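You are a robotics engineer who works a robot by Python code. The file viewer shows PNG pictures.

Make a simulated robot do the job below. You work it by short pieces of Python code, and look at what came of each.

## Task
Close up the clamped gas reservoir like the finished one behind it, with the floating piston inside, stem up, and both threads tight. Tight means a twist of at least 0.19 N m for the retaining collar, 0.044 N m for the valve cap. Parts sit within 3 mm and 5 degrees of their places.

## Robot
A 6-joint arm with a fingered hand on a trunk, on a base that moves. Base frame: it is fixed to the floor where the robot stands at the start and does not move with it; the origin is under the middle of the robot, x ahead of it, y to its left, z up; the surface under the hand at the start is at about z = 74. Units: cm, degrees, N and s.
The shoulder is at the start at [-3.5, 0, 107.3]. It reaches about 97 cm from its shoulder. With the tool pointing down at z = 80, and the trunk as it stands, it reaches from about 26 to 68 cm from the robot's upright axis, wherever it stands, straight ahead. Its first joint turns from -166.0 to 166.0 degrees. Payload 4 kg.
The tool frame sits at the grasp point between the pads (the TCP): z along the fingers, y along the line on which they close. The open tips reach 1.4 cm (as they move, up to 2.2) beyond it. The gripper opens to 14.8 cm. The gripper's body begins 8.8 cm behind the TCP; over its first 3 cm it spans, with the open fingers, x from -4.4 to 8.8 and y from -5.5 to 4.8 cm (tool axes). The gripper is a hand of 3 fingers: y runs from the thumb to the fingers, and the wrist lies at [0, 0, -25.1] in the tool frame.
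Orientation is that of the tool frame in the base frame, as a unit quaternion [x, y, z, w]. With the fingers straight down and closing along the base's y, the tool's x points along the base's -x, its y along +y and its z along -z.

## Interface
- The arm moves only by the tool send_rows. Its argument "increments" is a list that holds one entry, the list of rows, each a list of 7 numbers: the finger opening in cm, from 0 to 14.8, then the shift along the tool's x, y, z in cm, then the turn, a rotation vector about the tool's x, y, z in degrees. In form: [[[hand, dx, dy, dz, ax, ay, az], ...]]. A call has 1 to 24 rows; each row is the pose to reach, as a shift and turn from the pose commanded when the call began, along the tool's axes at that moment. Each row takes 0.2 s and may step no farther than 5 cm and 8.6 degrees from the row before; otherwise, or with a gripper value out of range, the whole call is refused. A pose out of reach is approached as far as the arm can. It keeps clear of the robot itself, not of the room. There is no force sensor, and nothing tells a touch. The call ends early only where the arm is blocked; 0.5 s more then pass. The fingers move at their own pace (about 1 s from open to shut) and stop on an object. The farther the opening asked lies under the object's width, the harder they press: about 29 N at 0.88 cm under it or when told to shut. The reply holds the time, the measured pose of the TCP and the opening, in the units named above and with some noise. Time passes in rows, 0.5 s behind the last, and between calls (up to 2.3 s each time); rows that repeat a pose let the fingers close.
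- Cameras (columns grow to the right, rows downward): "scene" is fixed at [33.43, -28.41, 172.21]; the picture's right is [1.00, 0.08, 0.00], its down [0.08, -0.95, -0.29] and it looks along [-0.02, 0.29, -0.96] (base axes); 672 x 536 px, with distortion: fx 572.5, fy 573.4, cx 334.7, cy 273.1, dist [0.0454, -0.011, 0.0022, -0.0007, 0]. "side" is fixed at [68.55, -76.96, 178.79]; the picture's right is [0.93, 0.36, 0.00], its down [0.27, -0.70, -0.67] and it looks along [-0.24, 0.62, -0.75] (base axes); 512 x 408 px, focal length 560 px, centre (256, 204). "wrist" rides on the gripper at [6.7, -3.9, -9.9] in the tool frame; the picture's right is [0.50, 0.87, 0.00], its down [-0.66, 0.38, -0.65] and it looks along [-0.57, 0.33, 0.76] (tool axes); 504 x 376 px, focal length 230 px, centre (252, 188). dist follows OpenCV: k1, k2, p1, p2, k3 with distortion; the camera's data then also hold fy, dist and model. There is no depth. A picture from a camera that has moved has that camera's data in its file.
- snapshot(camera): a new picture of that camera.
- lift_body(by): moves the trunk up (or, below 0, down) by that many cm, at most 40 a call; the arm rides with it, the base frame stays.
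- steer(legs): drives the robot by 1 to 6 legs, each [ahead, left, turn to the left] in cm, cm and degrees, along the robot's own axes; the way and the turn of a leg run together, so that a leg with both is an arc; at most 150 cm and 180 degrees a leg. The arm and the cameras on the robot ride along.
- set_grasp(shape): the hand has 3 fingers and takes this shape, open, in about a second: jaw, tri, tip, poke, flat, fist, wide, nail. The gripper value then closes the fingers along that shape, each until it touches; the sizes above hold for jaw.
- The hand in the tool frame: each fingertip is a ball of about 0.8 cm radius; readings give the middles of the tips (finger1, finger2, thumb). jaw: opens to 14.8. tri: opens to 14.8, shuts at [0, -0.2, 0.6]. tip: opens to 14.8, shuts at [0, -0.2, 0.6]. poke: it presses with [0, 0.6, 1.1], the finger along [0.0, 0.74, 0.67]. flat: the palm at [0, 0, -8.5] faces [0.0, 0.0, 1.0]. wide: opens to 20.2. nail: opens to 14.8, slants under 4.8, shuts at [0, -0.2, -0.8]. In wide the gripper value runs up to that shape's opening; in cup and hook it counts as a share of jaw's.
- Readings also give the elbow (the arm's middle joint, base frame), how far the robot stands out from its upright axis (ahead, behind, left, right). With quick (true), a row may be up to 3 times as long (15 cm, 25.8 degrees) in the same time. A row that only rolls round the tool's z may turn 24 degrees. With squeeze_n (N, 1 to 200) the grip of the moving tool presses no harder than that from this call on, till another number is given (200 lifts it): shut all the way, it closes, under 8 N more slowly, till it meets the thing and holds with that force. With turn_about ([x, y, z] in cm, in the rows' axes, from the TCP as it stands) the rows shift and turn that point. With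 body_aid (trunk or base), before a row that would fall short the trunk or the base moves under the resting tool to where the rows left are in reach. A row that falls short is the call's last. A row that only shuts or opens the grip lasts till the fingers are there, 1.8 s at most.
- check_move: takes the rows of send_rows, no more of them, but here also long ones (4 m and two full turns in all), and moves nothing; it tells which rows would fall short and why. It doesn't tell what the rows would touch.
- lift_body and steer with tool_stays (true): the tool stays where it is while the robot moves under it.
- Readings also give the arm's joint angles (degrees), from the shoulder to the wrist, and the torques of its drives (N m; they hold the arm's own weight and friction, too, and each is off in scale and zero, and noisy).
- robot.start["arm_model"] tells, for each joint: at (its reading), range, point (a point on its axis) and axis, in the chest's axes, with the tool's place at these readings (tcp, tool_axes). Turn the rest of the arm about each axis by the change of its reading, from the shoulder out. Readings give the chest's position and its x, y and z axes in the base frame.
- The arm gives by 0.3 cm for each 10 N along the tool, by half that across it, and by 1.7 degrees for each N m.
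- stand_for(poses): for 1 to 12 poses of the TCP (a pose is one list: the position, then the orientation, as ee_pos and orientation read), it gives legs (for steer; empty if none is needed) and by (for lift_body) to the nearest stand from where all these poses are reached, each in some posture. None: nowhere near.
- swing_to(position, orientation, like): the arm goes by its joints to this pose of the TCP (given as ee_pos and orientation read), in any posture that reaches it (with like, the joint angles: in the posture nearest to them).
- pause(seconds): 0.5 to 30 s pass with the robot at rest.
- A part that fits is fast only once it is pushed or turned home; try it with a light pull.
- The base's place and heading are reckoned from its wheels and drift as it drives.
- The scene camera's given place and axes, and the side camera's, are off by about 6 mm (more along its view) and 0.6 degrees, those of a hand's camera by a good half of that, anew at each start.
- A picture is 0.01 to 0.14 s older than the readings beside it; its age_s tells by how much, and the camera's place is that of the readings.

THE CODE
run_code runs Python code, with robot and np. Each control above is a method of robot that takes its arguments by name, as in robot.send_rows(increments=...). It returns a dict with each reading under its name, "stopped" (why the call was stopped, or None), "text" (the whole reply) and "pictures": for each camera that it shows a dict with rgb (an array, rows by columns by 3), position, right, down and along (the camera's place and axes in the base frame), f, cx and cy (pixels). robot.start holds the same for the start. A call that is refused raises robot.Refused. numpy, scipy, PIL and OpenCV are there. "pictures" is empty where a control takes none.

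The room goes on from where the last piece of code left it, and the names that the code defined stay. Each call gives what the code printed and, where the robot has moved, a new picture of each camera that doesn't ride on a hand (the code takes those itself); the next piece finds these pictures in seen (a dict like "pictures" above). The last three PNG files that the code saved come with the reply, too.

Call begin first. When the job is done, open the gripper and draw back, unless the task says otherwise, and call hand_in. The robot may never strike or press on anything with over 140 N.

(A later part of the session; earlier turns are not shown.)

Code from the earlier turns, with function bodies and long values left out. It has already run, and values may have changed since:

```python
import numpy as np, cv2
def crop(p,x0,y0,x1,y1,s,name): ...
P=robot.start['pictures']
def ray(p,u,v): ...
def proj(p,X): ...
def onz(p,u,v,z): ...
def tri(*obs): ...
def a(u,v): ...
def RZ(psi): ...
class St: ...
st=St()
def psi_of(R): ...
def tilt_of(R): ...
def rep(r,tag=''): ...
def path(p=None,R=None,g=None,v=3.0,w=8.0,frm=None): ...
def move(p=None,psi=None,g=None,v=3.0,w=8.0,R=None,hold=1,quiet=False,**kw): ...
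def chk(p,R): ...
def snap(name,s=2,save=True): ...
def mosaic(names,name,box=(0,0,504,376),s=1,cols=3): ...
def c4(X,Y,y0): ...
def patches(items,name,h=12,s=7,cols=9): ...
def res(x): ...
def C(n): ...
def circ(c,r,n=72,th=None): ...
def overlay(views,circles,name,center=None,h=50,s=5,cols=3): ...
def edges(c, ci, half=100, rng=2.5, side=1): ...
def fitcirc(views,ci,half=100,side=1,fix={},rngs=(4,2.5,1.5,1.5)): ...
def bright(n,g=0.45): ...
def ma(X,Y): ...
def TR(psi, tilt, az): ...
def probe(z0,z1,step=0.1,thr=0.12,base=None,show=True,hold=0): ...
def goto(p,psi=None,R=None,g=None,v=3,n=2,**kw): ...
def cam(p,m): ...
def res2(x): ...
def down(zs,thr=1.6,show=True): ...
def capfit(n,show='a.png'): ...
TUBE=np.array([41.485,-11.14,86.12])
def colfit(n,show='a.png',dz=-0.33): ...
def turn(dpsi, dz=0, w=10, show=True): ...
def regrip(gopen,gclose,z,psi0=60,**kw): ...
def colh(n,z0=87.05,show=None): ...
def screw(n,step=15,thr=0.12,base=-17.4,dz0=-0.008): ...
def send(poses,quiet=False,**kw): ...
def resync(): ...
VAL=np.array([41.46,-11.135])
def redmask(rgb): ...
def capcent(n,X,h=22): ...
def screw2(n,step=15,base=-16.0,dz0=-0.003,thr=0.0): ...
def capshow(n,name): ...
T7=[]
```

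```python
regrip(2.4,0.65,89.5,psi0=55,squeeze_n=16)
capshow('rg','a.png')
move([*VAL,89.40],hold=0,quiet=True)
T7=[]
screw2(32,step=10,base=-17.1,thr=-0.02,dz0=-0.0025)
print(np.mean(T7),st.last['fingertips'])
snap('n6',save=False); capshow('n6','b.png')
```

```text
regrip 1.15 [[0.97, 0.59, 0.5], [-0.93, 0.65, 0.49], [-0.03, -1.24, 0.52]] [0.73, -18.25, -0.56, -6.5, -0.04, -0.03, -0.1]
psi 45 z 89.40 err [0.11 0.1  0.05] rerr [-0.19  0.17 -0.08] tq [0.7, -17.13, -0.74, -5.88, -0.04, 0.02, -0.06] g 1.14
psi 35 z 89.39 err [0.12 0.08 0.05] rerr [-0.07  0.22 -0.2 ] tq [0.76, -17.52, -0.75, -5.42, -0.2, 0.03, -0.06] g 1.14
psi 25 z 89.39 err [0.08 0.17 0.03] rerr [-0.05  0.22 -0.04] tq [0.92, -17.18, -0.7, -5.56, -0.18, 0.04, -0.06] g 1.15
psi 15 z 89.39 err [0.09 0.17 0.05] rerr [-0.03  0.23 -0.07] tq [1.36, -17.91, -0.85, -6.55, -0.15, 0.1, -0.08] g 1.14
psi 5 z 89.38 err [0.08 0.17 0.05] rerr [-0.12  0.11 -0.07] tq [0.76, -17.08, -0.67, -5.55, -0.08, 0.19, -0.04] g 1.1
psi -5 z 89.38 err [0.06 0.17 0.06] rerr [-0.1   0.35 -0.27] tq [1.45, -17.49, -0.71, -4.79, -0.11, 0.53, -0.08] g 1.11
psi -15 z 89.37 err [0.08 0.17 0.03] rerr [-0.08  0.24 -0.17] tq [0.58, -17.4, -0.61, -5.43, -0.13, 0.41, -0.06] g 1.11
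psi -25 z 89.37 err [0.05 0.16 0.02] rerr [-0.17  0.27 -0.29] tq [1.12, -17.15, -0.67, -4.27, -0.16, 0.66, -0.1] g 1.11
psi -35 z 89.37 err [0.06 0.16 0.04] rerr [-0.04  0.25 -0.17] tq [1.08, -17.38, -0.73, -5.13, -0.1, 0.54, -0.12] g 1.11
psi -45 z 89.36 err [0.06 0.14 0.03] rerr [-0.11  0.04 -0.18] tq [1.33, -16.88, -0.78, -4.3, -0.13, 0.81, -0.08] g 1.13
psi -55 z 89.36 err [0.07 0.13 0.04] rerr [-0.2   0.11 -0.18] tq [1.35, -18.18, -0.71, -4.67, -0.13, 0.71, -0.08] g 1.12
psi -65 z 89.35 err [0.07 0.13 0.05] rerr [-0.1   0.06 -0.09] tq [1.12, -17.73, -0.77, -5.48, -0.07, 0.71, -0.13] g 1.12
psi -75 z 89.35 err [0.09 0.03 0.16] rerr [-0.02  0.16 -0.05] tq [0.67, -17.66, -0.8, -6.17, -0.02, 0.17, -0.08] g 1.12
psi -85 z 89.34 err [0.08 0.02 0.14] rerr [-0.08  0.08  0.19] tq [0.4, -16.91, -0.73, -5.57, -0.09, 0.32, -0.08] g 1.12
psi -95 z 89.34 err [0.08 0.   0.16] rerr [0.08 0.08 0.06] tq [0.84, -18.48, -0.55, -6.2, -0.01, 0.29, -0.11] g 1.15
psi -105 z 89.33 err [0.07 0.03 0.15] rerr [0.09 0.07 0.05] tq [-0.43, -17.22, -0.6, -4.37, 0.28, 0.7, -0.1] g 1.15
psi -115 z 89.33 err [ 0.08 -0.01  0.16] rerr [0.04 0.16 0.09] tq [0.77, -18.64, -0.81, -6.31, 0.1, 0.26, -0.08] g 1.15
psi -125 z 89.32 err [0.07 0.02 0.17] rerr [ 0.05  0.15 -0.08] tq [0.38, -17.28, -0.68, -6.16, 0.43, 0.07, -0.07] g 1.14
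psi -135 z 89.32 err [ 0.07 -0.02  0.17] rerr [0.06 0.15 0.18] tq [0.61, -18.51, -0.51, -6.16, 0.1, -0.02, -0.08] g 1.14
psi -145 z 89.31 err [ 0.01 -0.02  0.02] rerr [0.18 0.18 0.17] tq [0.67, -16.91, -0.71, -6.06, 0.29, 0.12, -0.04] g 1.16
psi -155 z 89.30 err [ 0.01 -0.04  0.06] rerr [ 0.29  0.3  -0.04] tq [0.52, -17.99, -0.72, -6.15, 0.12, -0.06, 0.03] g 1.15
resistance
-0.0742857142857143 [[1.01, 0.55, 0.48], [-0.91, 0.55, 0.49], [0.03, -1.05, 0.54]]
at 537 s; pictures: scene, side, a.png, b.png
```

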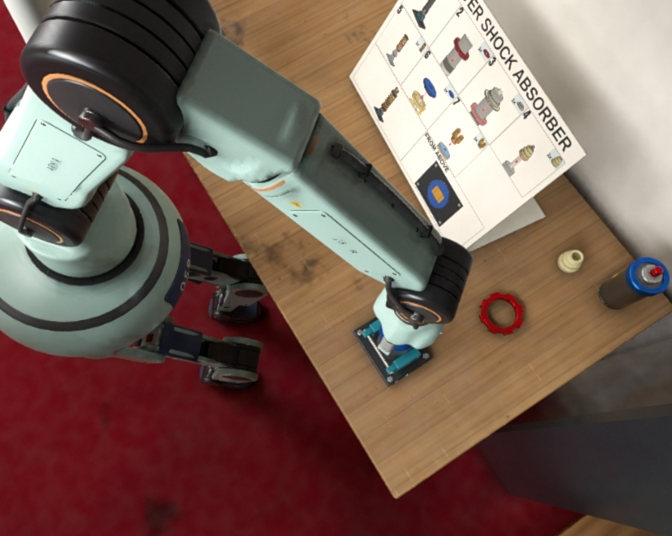

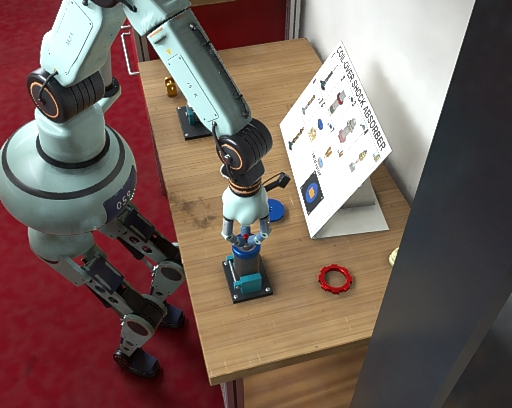

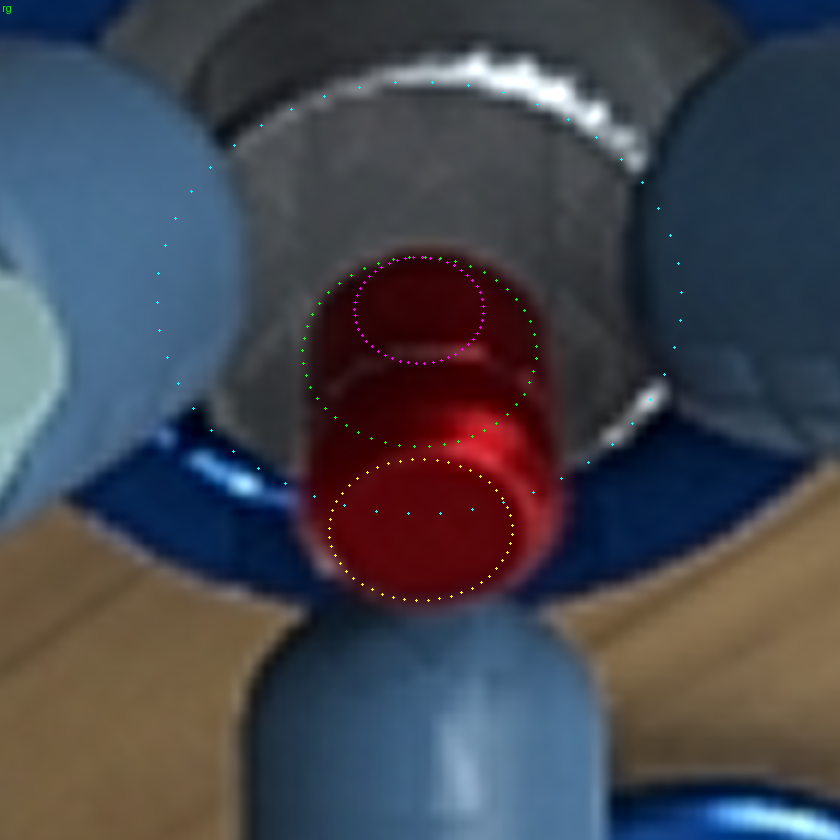

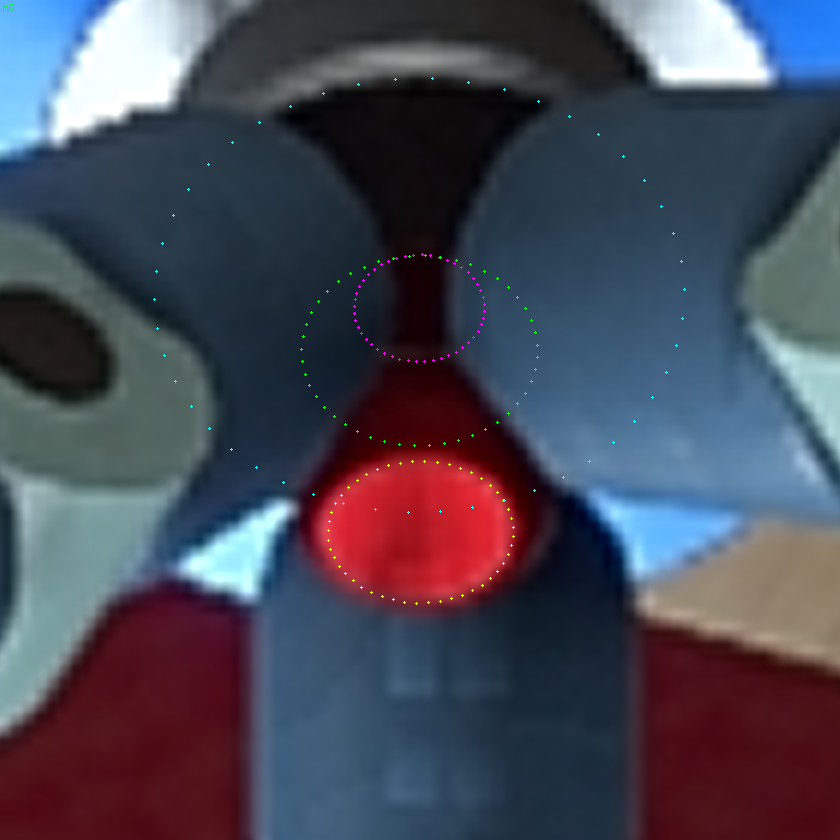

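```python
def t7(n=8):
    v=[robot.pause(seconds=0.5)['joint torques'][6] for i in range(n)]
    return np.mean(v),np.std(v)/np.sqrt(n),v
m=t7();print(m)
for i in range(8):
    if m[0]+0.08>=0.075: break
    r=turn(4); m=t7(); print('  net %.3f'%(m[0]+0.08),m)
```

```text
(np.float64(-0.013750000000000002), np.float64(0.006107756339278769), [-0.04, 0.0, -0.02, 0.02, -0.02, -0.03, -0.01, -0.01])
psi -159 z 89.30 err [-0.32  0.03  0.09] rerr [ 0.    0.   -0.02] tq [-1.44, -18.21, -0.83, -8.3, 0.94, -1.16, -0.06] g 0.98
  net 0.011 (np.float64(-0.06875), np.float64(0.006716932893813962), [-0.09, -0.06, -0.04, -0.08, -0.07, -0.06, -0.05, -0.1])
psi -163 z 89.30 err [-0.19  0.03  0.25] rerr [0.18 0.37 0.25] tq [-1.61, -17.7, -0.83, -8.68, 0.76, -1.17, -0.02] g 0.88
  net 0.010 (np.float64(-0.07), np.float64(0.01015504800579495), [-0.07, -0.05, -0.05, -0.07, -0.02, -0.11, -0.08, -0.11])
psi -167 z 89.30 err [-0.16 -0.09  0.19] rerr [-0.04  0.34  0.1 ] tq [-1.31, -17.64, -0.84, -8.6, 0.79, -1.57, -0.04] g 0.76
  net -0.006 (np.float64(-0.08625), np.float64(0.0068322534715860766), [-0.1, -0.09, -0.05, -0.09, -0.06, -0.1, -0.09, -0.11])
psi -171 z 89.30 err [-0.1  -0.11  0.12] rerr [ 0.11  0.01 -0.05] tq [-0.7, -17.38, -0.74, -8.16, 0.83, -1.26, -0.1] g 0.68
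  net 0.006 (np.float64(-0.07375000000000001), np.float64(0.004656145133047292), [-0.07, -0.07, -0.06, -0.09, -0.05, -0.08, -0.09, -0.08])
psi -175 z 89.30 err [-0.1  -0.13  0.09] rerr [-0.01  0.23  0.39] tq [0.04, -17.7, -0.87, -8.51, 0.41, -1.18, -0.1] g 0.78
  net 0.030 (np.float64(-0.05), np.float64(0.003952847075210475), [-0.05, -0.03, -0.06, -0.07, -0.05, -0.05, -0.04, -0.05])
psi -179 z 89.30 err [-0.1  -0.11  0.08] rerr [-0.12  0.23  0.26] tq [-0.84, -17.1, -0.58, -7.58, 0.69, -1.17, -0.04] g 0.81
  net 0.026 (np.float64(-0.05375), np.float64(0.001711632992203643), [-0.06, -0.06, -0.05, -0.06, -0.05, -0.05, -0.05, -0.05])
psi -183 z 89.30 err [-0.06  0.08  0.31] rerr [0.01 0.23 0.02] tq [-0.88, -17.15, -0.71, -7.69, 0.56, -1.11, 0.0] g 0.76
  net 0.025 (np.float64(-0.055), np.float64(0.005), [-0.04, -0.06, -0.06, -0.07, -0.08, -0.04, -0.05, -0.04])
psi -187 z 89.30 err [-0.09  0.11  0.36] rerr [-0.09  0.35  0.12] tq [-1.07, -17.11, -0.83, -7.59, 0.56, -0.86, -0.03] g 0.77
  net 0.011 (np.float64(-0.06875), np.float64(0.0032775276505317237), [-0.06, -0.08, -0.08, -0.07, -0.08, -0.06, -0.06, -0.06])
at 579 s; pictures: scene, side
```

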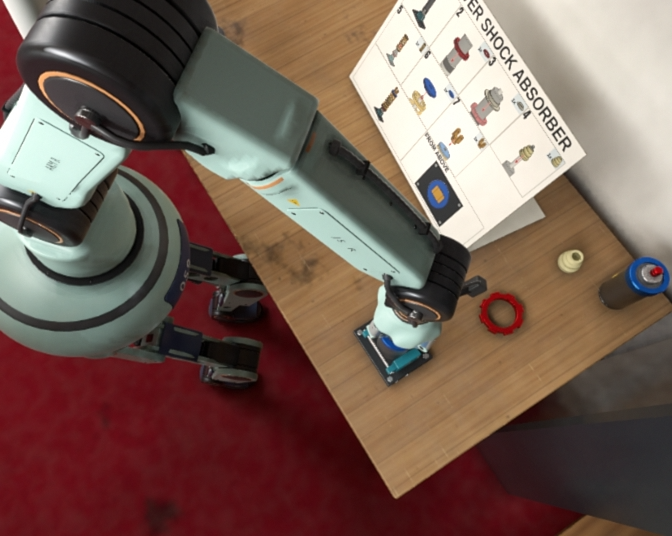

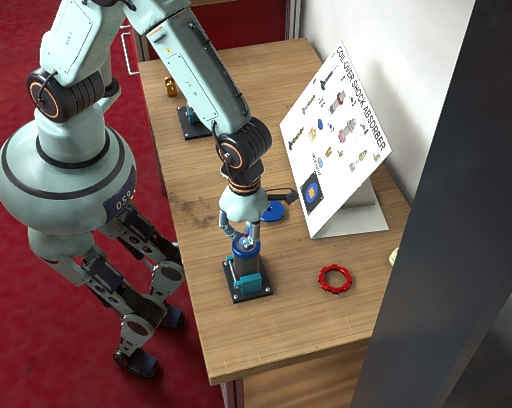

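```python
print(st.last['fingertips'])
snap('n7',save=False); capshow('n7','a.png')
move(g=2.6,hold=4); print(st.last['joint torques'])
move([*VAL,89.5],hold=2,quiet=True)
snap('n8',save=False); capshow('n8','b.png')
print(t7())
```

```text
[[0.13, 1.04, 0.27], [-1.03, 0.35, 0.52], [-0.08, -1.26, 0.56]]
 t 580.4 pos [41.43, -11.02, 89.41] err [-0.03  0.12  0.11] psi 173.1 rerr [-0.09  0.35  0.12] g 2.63 
[0.65, -17.12, -0.73, -5.91, 0.03, 0.02, -0.08]
(np.float64(-0.08499999999999999), np.float64(0.006123724356957946), [-0.09, -0.1, -0.06, -0.08, -0.1, -0.08, -0.11, -0.06])
at 585 s; pictures: scene, side, a.png, b.png
```

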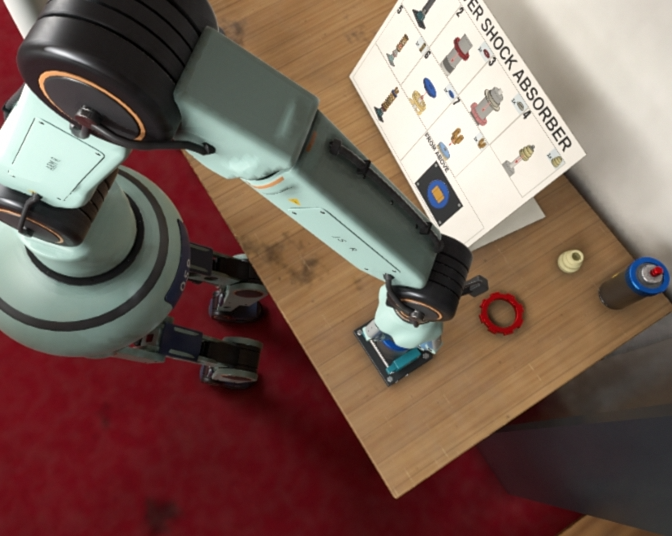

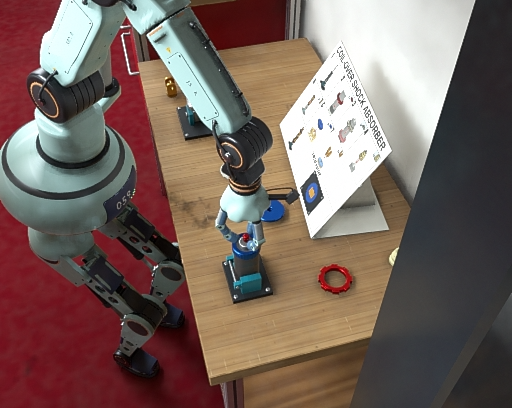

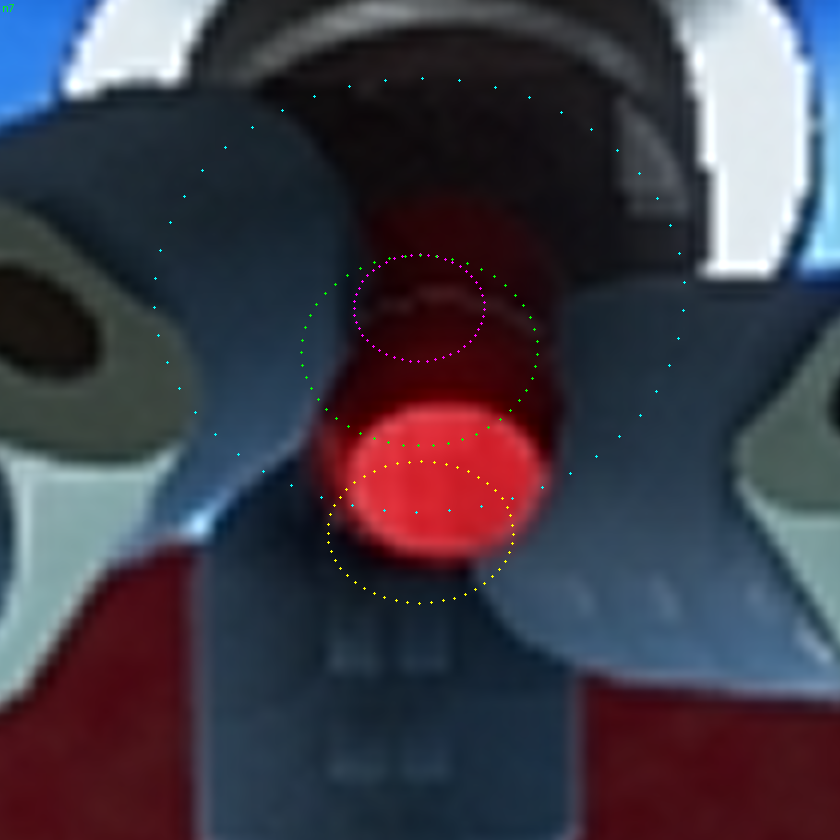

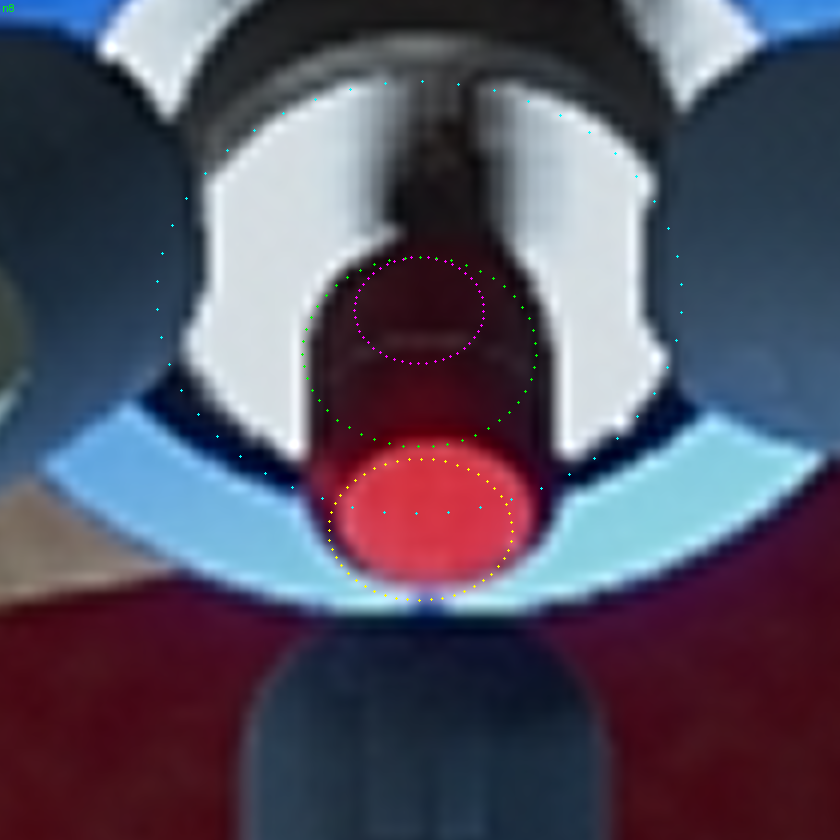

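```python
regrip(2.4,0.55,89.45,psi0=-60,squeeze_n=20)
move([*VAL,89.39],hold=1,quiet=True)
m=t7(5);print('net %.3f'%(m[0]+0.083),st.last['fingertips'])
for i in range(7):
    r=turn(2); m=t7(5); print('  net %.3f'%(m[0]+0.083),m[2],r['fingertips'])
    if m[0]+0.083>=0.072 or r['grip_width']<0.9: break
```

```text
regrip 1.19 [[1.06, 0.49, 0.43], [-0.98, 0.59, 0.52], [-0.01, -1.24, 0.52]] [0.97, -19.7, -0.68, -7.01, -0.11, 0.18, -0.1]
net -0.007 [[1.06, 0.49, 0.43], [-1.06, 0.53, 0.51], [-0.01, -1.24, 0.52]]
psi -62 z 89.39 err [0.06 0.11 0.17] rerr [0.06 0.1  0.15] tq [1.47, -19.26, -0.66, -6.01, -0.13, 0.43, -0.11] g 1.2
  net 0.019 [-0.07, -0.07, -0.07, -0.06, -0.05] [[1.06, 0.49, 0.43], [-0.99, 0.61, 0.54], [-0.01, -1.24, 0.52]]
psi -64 z 89.39 err [0.05 0.1  0.17] rerr [0.   0.   0.24] tq [1.52, -19.53, -0.7, -5.52, -0.09, 0.74, -0.05] g 1.18
  net 0.033 [-0.07, -0.07, -0.06, -0.02, -0.03] [[0.98, 0.53, 0.47], [-0.99, 0.61, 0.54], [-0.04, -1.2, 0.44]]
psi -66 z 89.39 err [0.07 0.11 0.14] rerr [ 0.06  0.1  -0.17] tq [1.01, -19.72, -0.81, -7.49, 0.02, 0.17, 0.0] g 1.18
  net 0.051 [-0.04, -0.05, -0.04, -0.02, -0.01] [[0.98, 0.53, 0.47], [-0.97, 0.49, 0.47], [-0.04, -1.2, 0.44]]
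psi -68 z 89.39 err [0.06 0.08 0.15] rerr [ 0.    0.   -0.08] tq [0.71, -19.83, -0.77, -7.53, -0.01, 0.04, 0.0] g 1.18
  net 0.065 [-0.05, -0.03, 0.0, 0.0, -0.01] [[0.98, 0.53, 0.47], [-0.97, 0.49, 0.47], [0.09, -1.11, 0.4]]
psi -70 z 89.39 err [0.07 0.07 0.18] rerr [ 0.16  0.03 -0.05] tq [0.85, -19.66, -0.81, -7.6, 0.07, 0.17, 0.0] g 1.16
  net 0.067 [0.0, -0.04, -0.01, -0.01, -0.02] [[0.98, 0.53, 0.47], [-0.9, 0.68, 0.48], [-0.01, -1.25, 0.37]]
psi -72 z 89.39 err [0.1  0.05 0.16] rerr [ 0.09 -0.07  0.23] tq [1.57, -19.36, -0.66, -5.94, -0.07, 0.67, -0.06] g 1.15
  net 0.035 [-0.04, -0.05, -0.04, -0.05, -0.06] [[1.02, 0.63, 0.48], [-0.94, 0.51, 0.49], [-0.03, -1.24, 0.54]]
psi -74 z 89.39 err [0.1  0.05 0.16] rerr [ 0.18 -0.14  0.1 ] tq [1.52, -19.76, -0.75, -5.85, -0.12, 0.75, 0.0] g 1.21
  net 0.065 [-0.01, -0.03, 0.0, -0.01, -0.04] [[1.1, 0.43, 0.5], [-0.94, 0.51, 0.49], [0.02, -1.19, 0.36]]
at 616 s; pictures: scene, side
```

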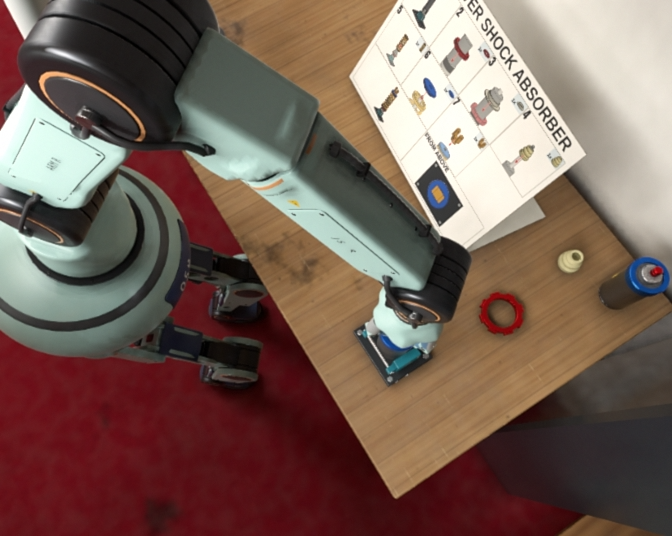

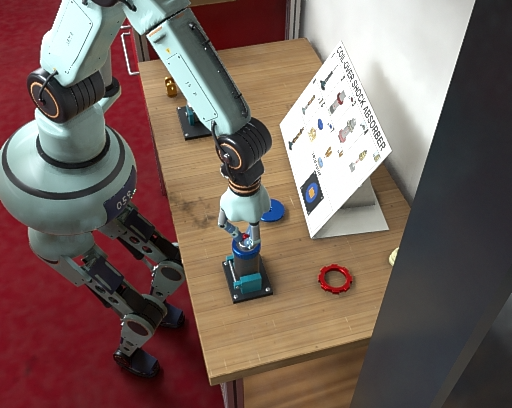

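```python
regrip(2.4,0.3,89.45,psi0=-20,squeeze_n=28)
move([*VAL,89.33],hold=1,quiet=True)
m=t7(3);print('net %.3f'%(m[0]+0.083),st.last['fingertips'],st.last['joint torques'])
for i in range(7):
    r=turn(2.5); m=t7(4); print('  net %.3f'%(m[0]+0.083),m[2],r['fingertips'])
    if m[0]+0.083>=0.078 or r['grip_width']<0.85: break
print(t7(6))
```

```text
regrip 0.93 [[1.02, 0.56, 0.61], [-0.97, 0.6, 0.49], [0.02, -1.22, 0.57]] [1.03, -19.6, -0.69, -7.23, 0.0, -0.12, -0.1]
net -0.004 [[1.02, 0.56, 0.61], [-1.08, 0.59, 0.51], [0.02, -1.22, 0.57]] [0.83, -18.93, -0.83, -7.27, 0.0, -0.21, -0.08]
psi -22 z 89.33 err [0.01 0.15 0.26] rerr [-0.25 -0.07  0.35] tq [0.84, -18.86, -0.62, -6.47, 0.07, -0.03, -0.12] g 0.92
  net 0.001 [-0.11, -0.07, -0.08, -0.07] [[1.02, 0.56, 0.61], [-1.06, 0.65, 0.55], [0.02, -1.22, 0.57]]
psi -25 z 89.33 err [0.01 0.14 0.23] rerr [0.   0.   0.04] tq [0.85, -18.64, -0.82, -7.01, 0.17, -0.32, 0.0] g 0.87
  net 0.023 [-0.06, -0.06, -0.07, -0.05] [[1.02, 0.56, 0.61], [-1.06, 0.65, 0.55], [0.02, -1.08, 0.5]]
psi -28 z 89.33 err [-0.01  0.12  0.21] rerr [0.03 0.11 0.21] tq [0.65, -17.72, -0.74, -6.25, 0.16, -0.13, -0.07] g 0.88
  net 0.051 [-0.01, -0.05, -0.05, -0.02] [[1.02, 0.56, 0.61], [-1.06, 0.65, 0.55], [0.02, -1.08, 0.5]]
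psi -30 z 89.33 err [-0.07  0.08  0.07] rerr [0.06 0.22 0.34] tq [0.14, -19.26, -0.62, -7.99, 0.24, -0.61, -0.01] g 0.92
  net 0.073 [0.01, -0.01, -0.03, -0.01] [[1.01, 0.52, 0.38], [-1.06, 0.65, 0.55], [0.02, -1.08, 0.5]]
psi -32 z 89.33 err [-0.08  0.1   0.08] rerr [ 0.14  0.08 -0.02] tq [0.02, -18.79, -0.81, -8.16, 0.18, -0.66, 0.02] g 0.93
  net 0.083 [0.02, 0.02, -0.02, -0.02] [[0.88, 0.56, 0.51], [-1.06, 0.65, 0.55], [0.02, -1.08, 0.5]]
(np.float64(-0.02333333333333333), np.float64(0.006938886664887111), [-0.04, 0.0, -0.02, -0.05, -0.01, -0.02])
at 641 s; pictures: scene, side
```

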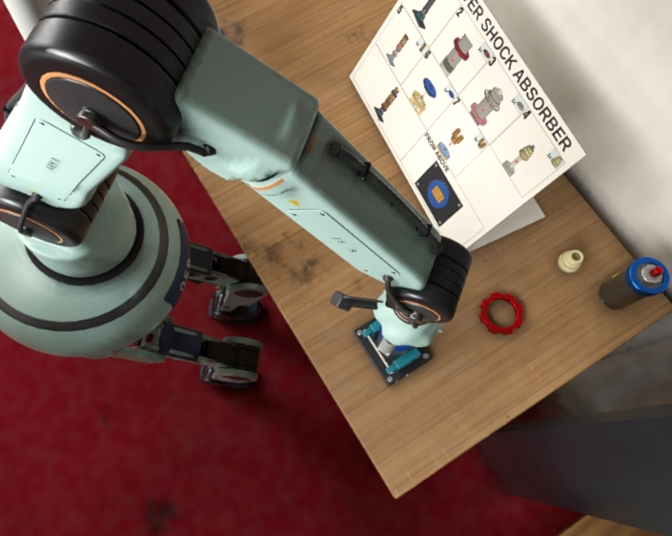

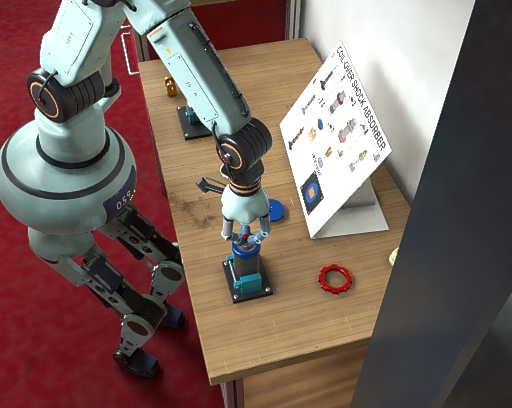

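```python
move(g=3,hold=4,quiet=True)
move([*VAL,92],v=1,quiet=True)
move(g=12,hold=2,quiet=True)
ZN=[]
for psi in (-20,-140,-260):
    move(psi=psi,w=20,hold=3,quiet=True); snap('y%d'%psi,save=False); ZN.append('y%d'%psi)
co=fitcirc(ZN,[*VAL,86.8,2.96],half=90,rngs=(2.5,1.5,1.2))
move([*VAL,97],psi=-190,quiet=True); move(psi=-110,w=15,quiet=True)
Rv=TR(-110,32,-80); d=np.array([np.cos(np.radians(-80)),np.sin(np.radians(-80))])
pv=np.r_[VAL-10.2*d,92.2]; t=chk(pv,Rv); print(t)
if t.startswith('every row is in reach'):
    move(pv+[0,0,4],R=Rv,quiet=True); move(pv,v=1.5,hold=3); snap('y5',save=False)
    mosaic(['r5','y5'],'a.png',(212,115,292,205),8,cols=2)
overlay(ZN,[co,[*VAL,87.53,1.42],[*VAL,89.38,.45]],'b.png',h=52,s=5)
```

```text
circle [41.503, -11.147, 86.742, 2.957] mad 0.020 110
every row is in reach
fingertips at the last pose, as now bent (base frame): [[45.1, 2.6, 90.0], [40.8, -7.0, 95.4], [33.5, 0.5, 90.0]]
 t 657.4 pos [39.54, -1.04, 92.27] err [-0.15  0.05  0.07] psi -114.3 rerr [ 0.12 -0.01 -0.07] g 11.91
at 657 s; pictures: scene, side, a.png, b.png
```

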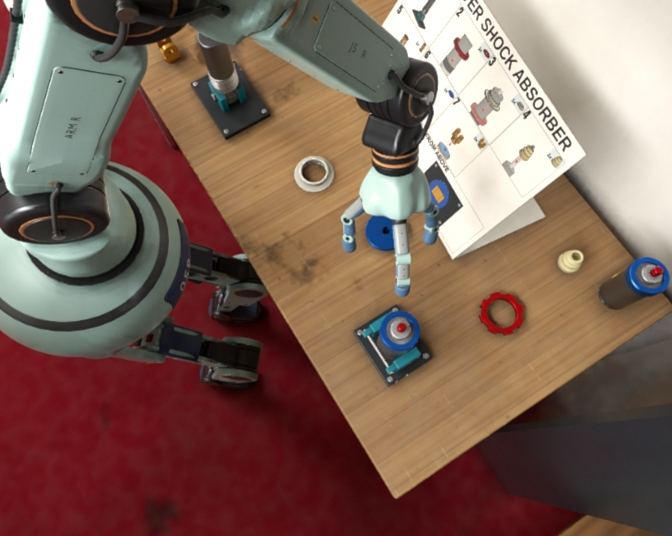

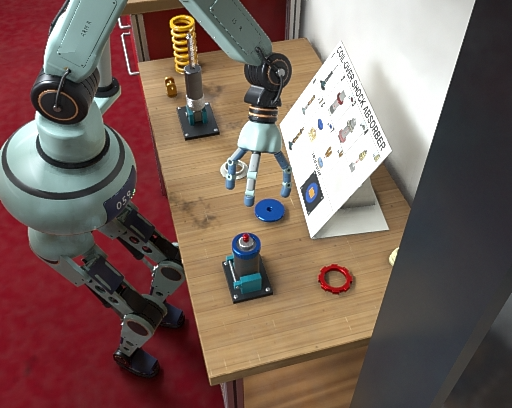

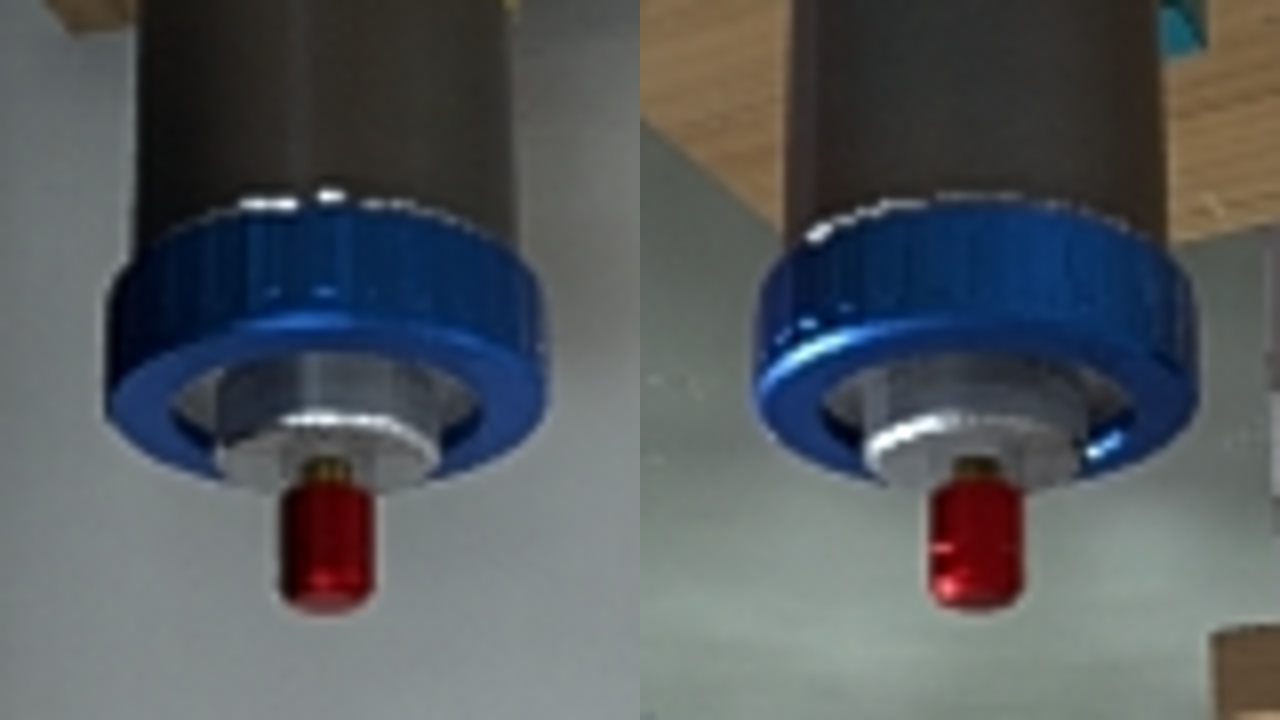

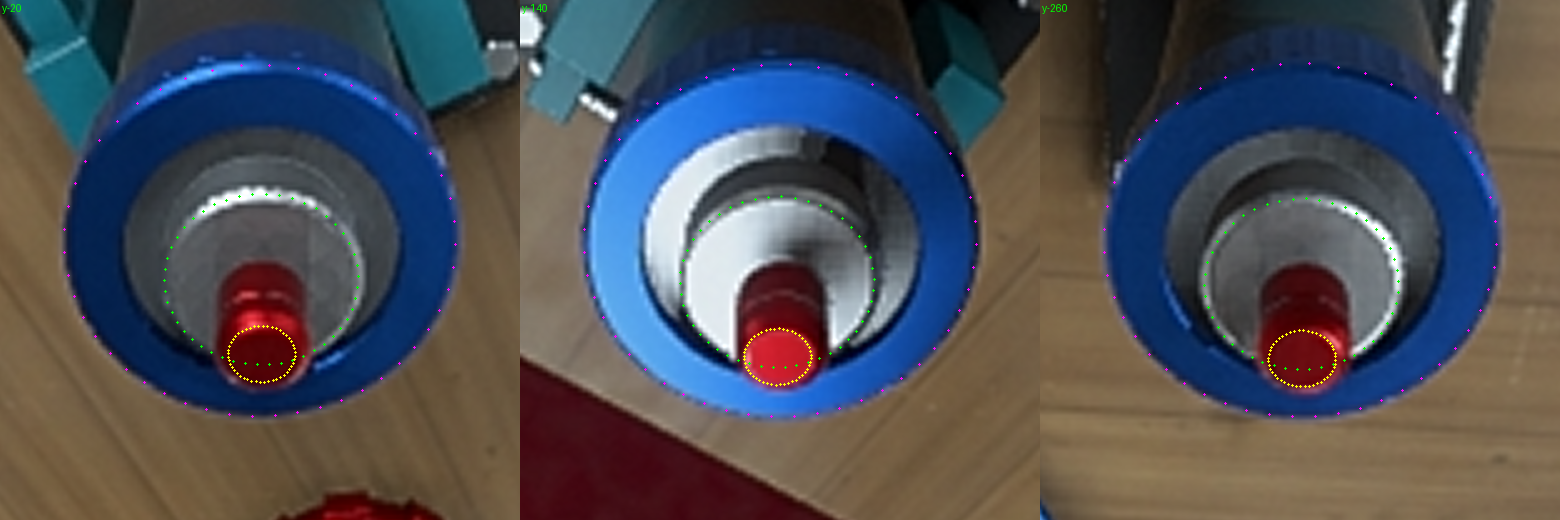

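```python
move([35,0,101],psi=-90,g=14.8,quiet=True)
r=move([29.9,20,104.5],psi=0,hold=2)
a0=P['scene']['rgb']; a1=r['pictures']['scene']['rgb'] if 'scene' in r['pictures'] else robot.snapshot(camera='scene')['pictures']['scene']['rgb']
mosaic([a0,a1],'a.png',(130,0,672,510),1.4,cols=2)
```

```text
t 661.8 pos [29.98, 20.1, 104.64] err [0.08 0.1  0.14] psi 0.0 rerr [-0.11 -0.   -0.  ] g 14.78
at 662 s; pictures: scene, side, a.png
```

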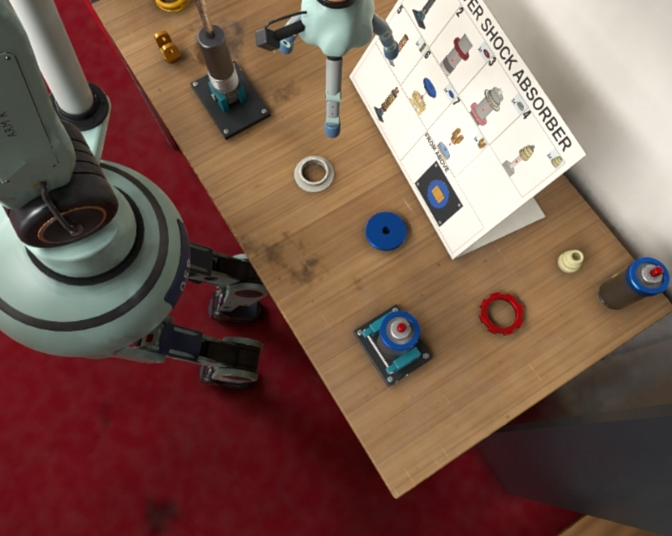

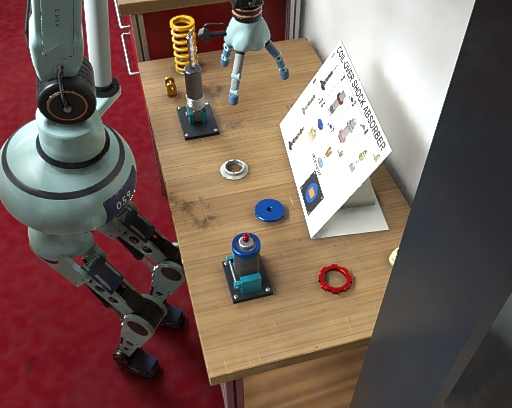

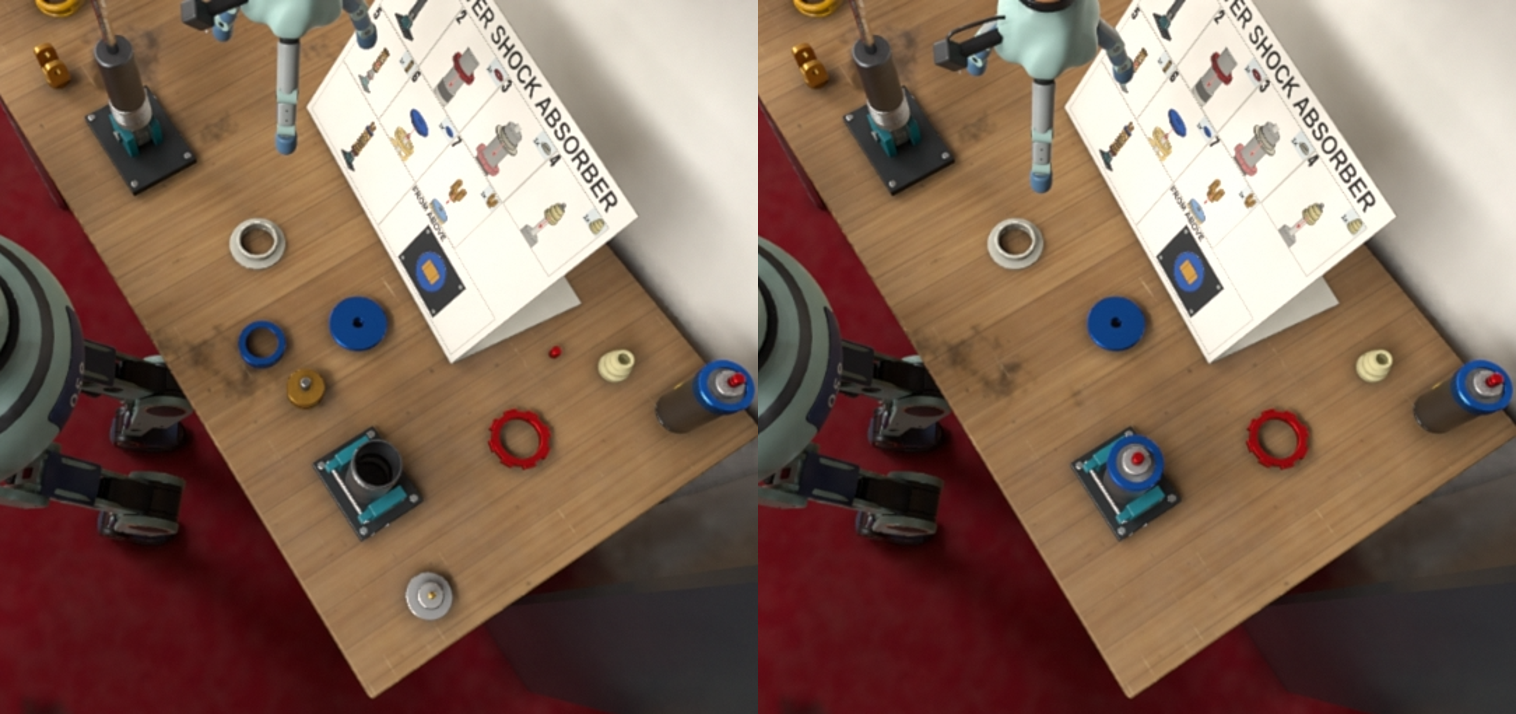

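Request:
hand_in()

```text
Handed in.
```

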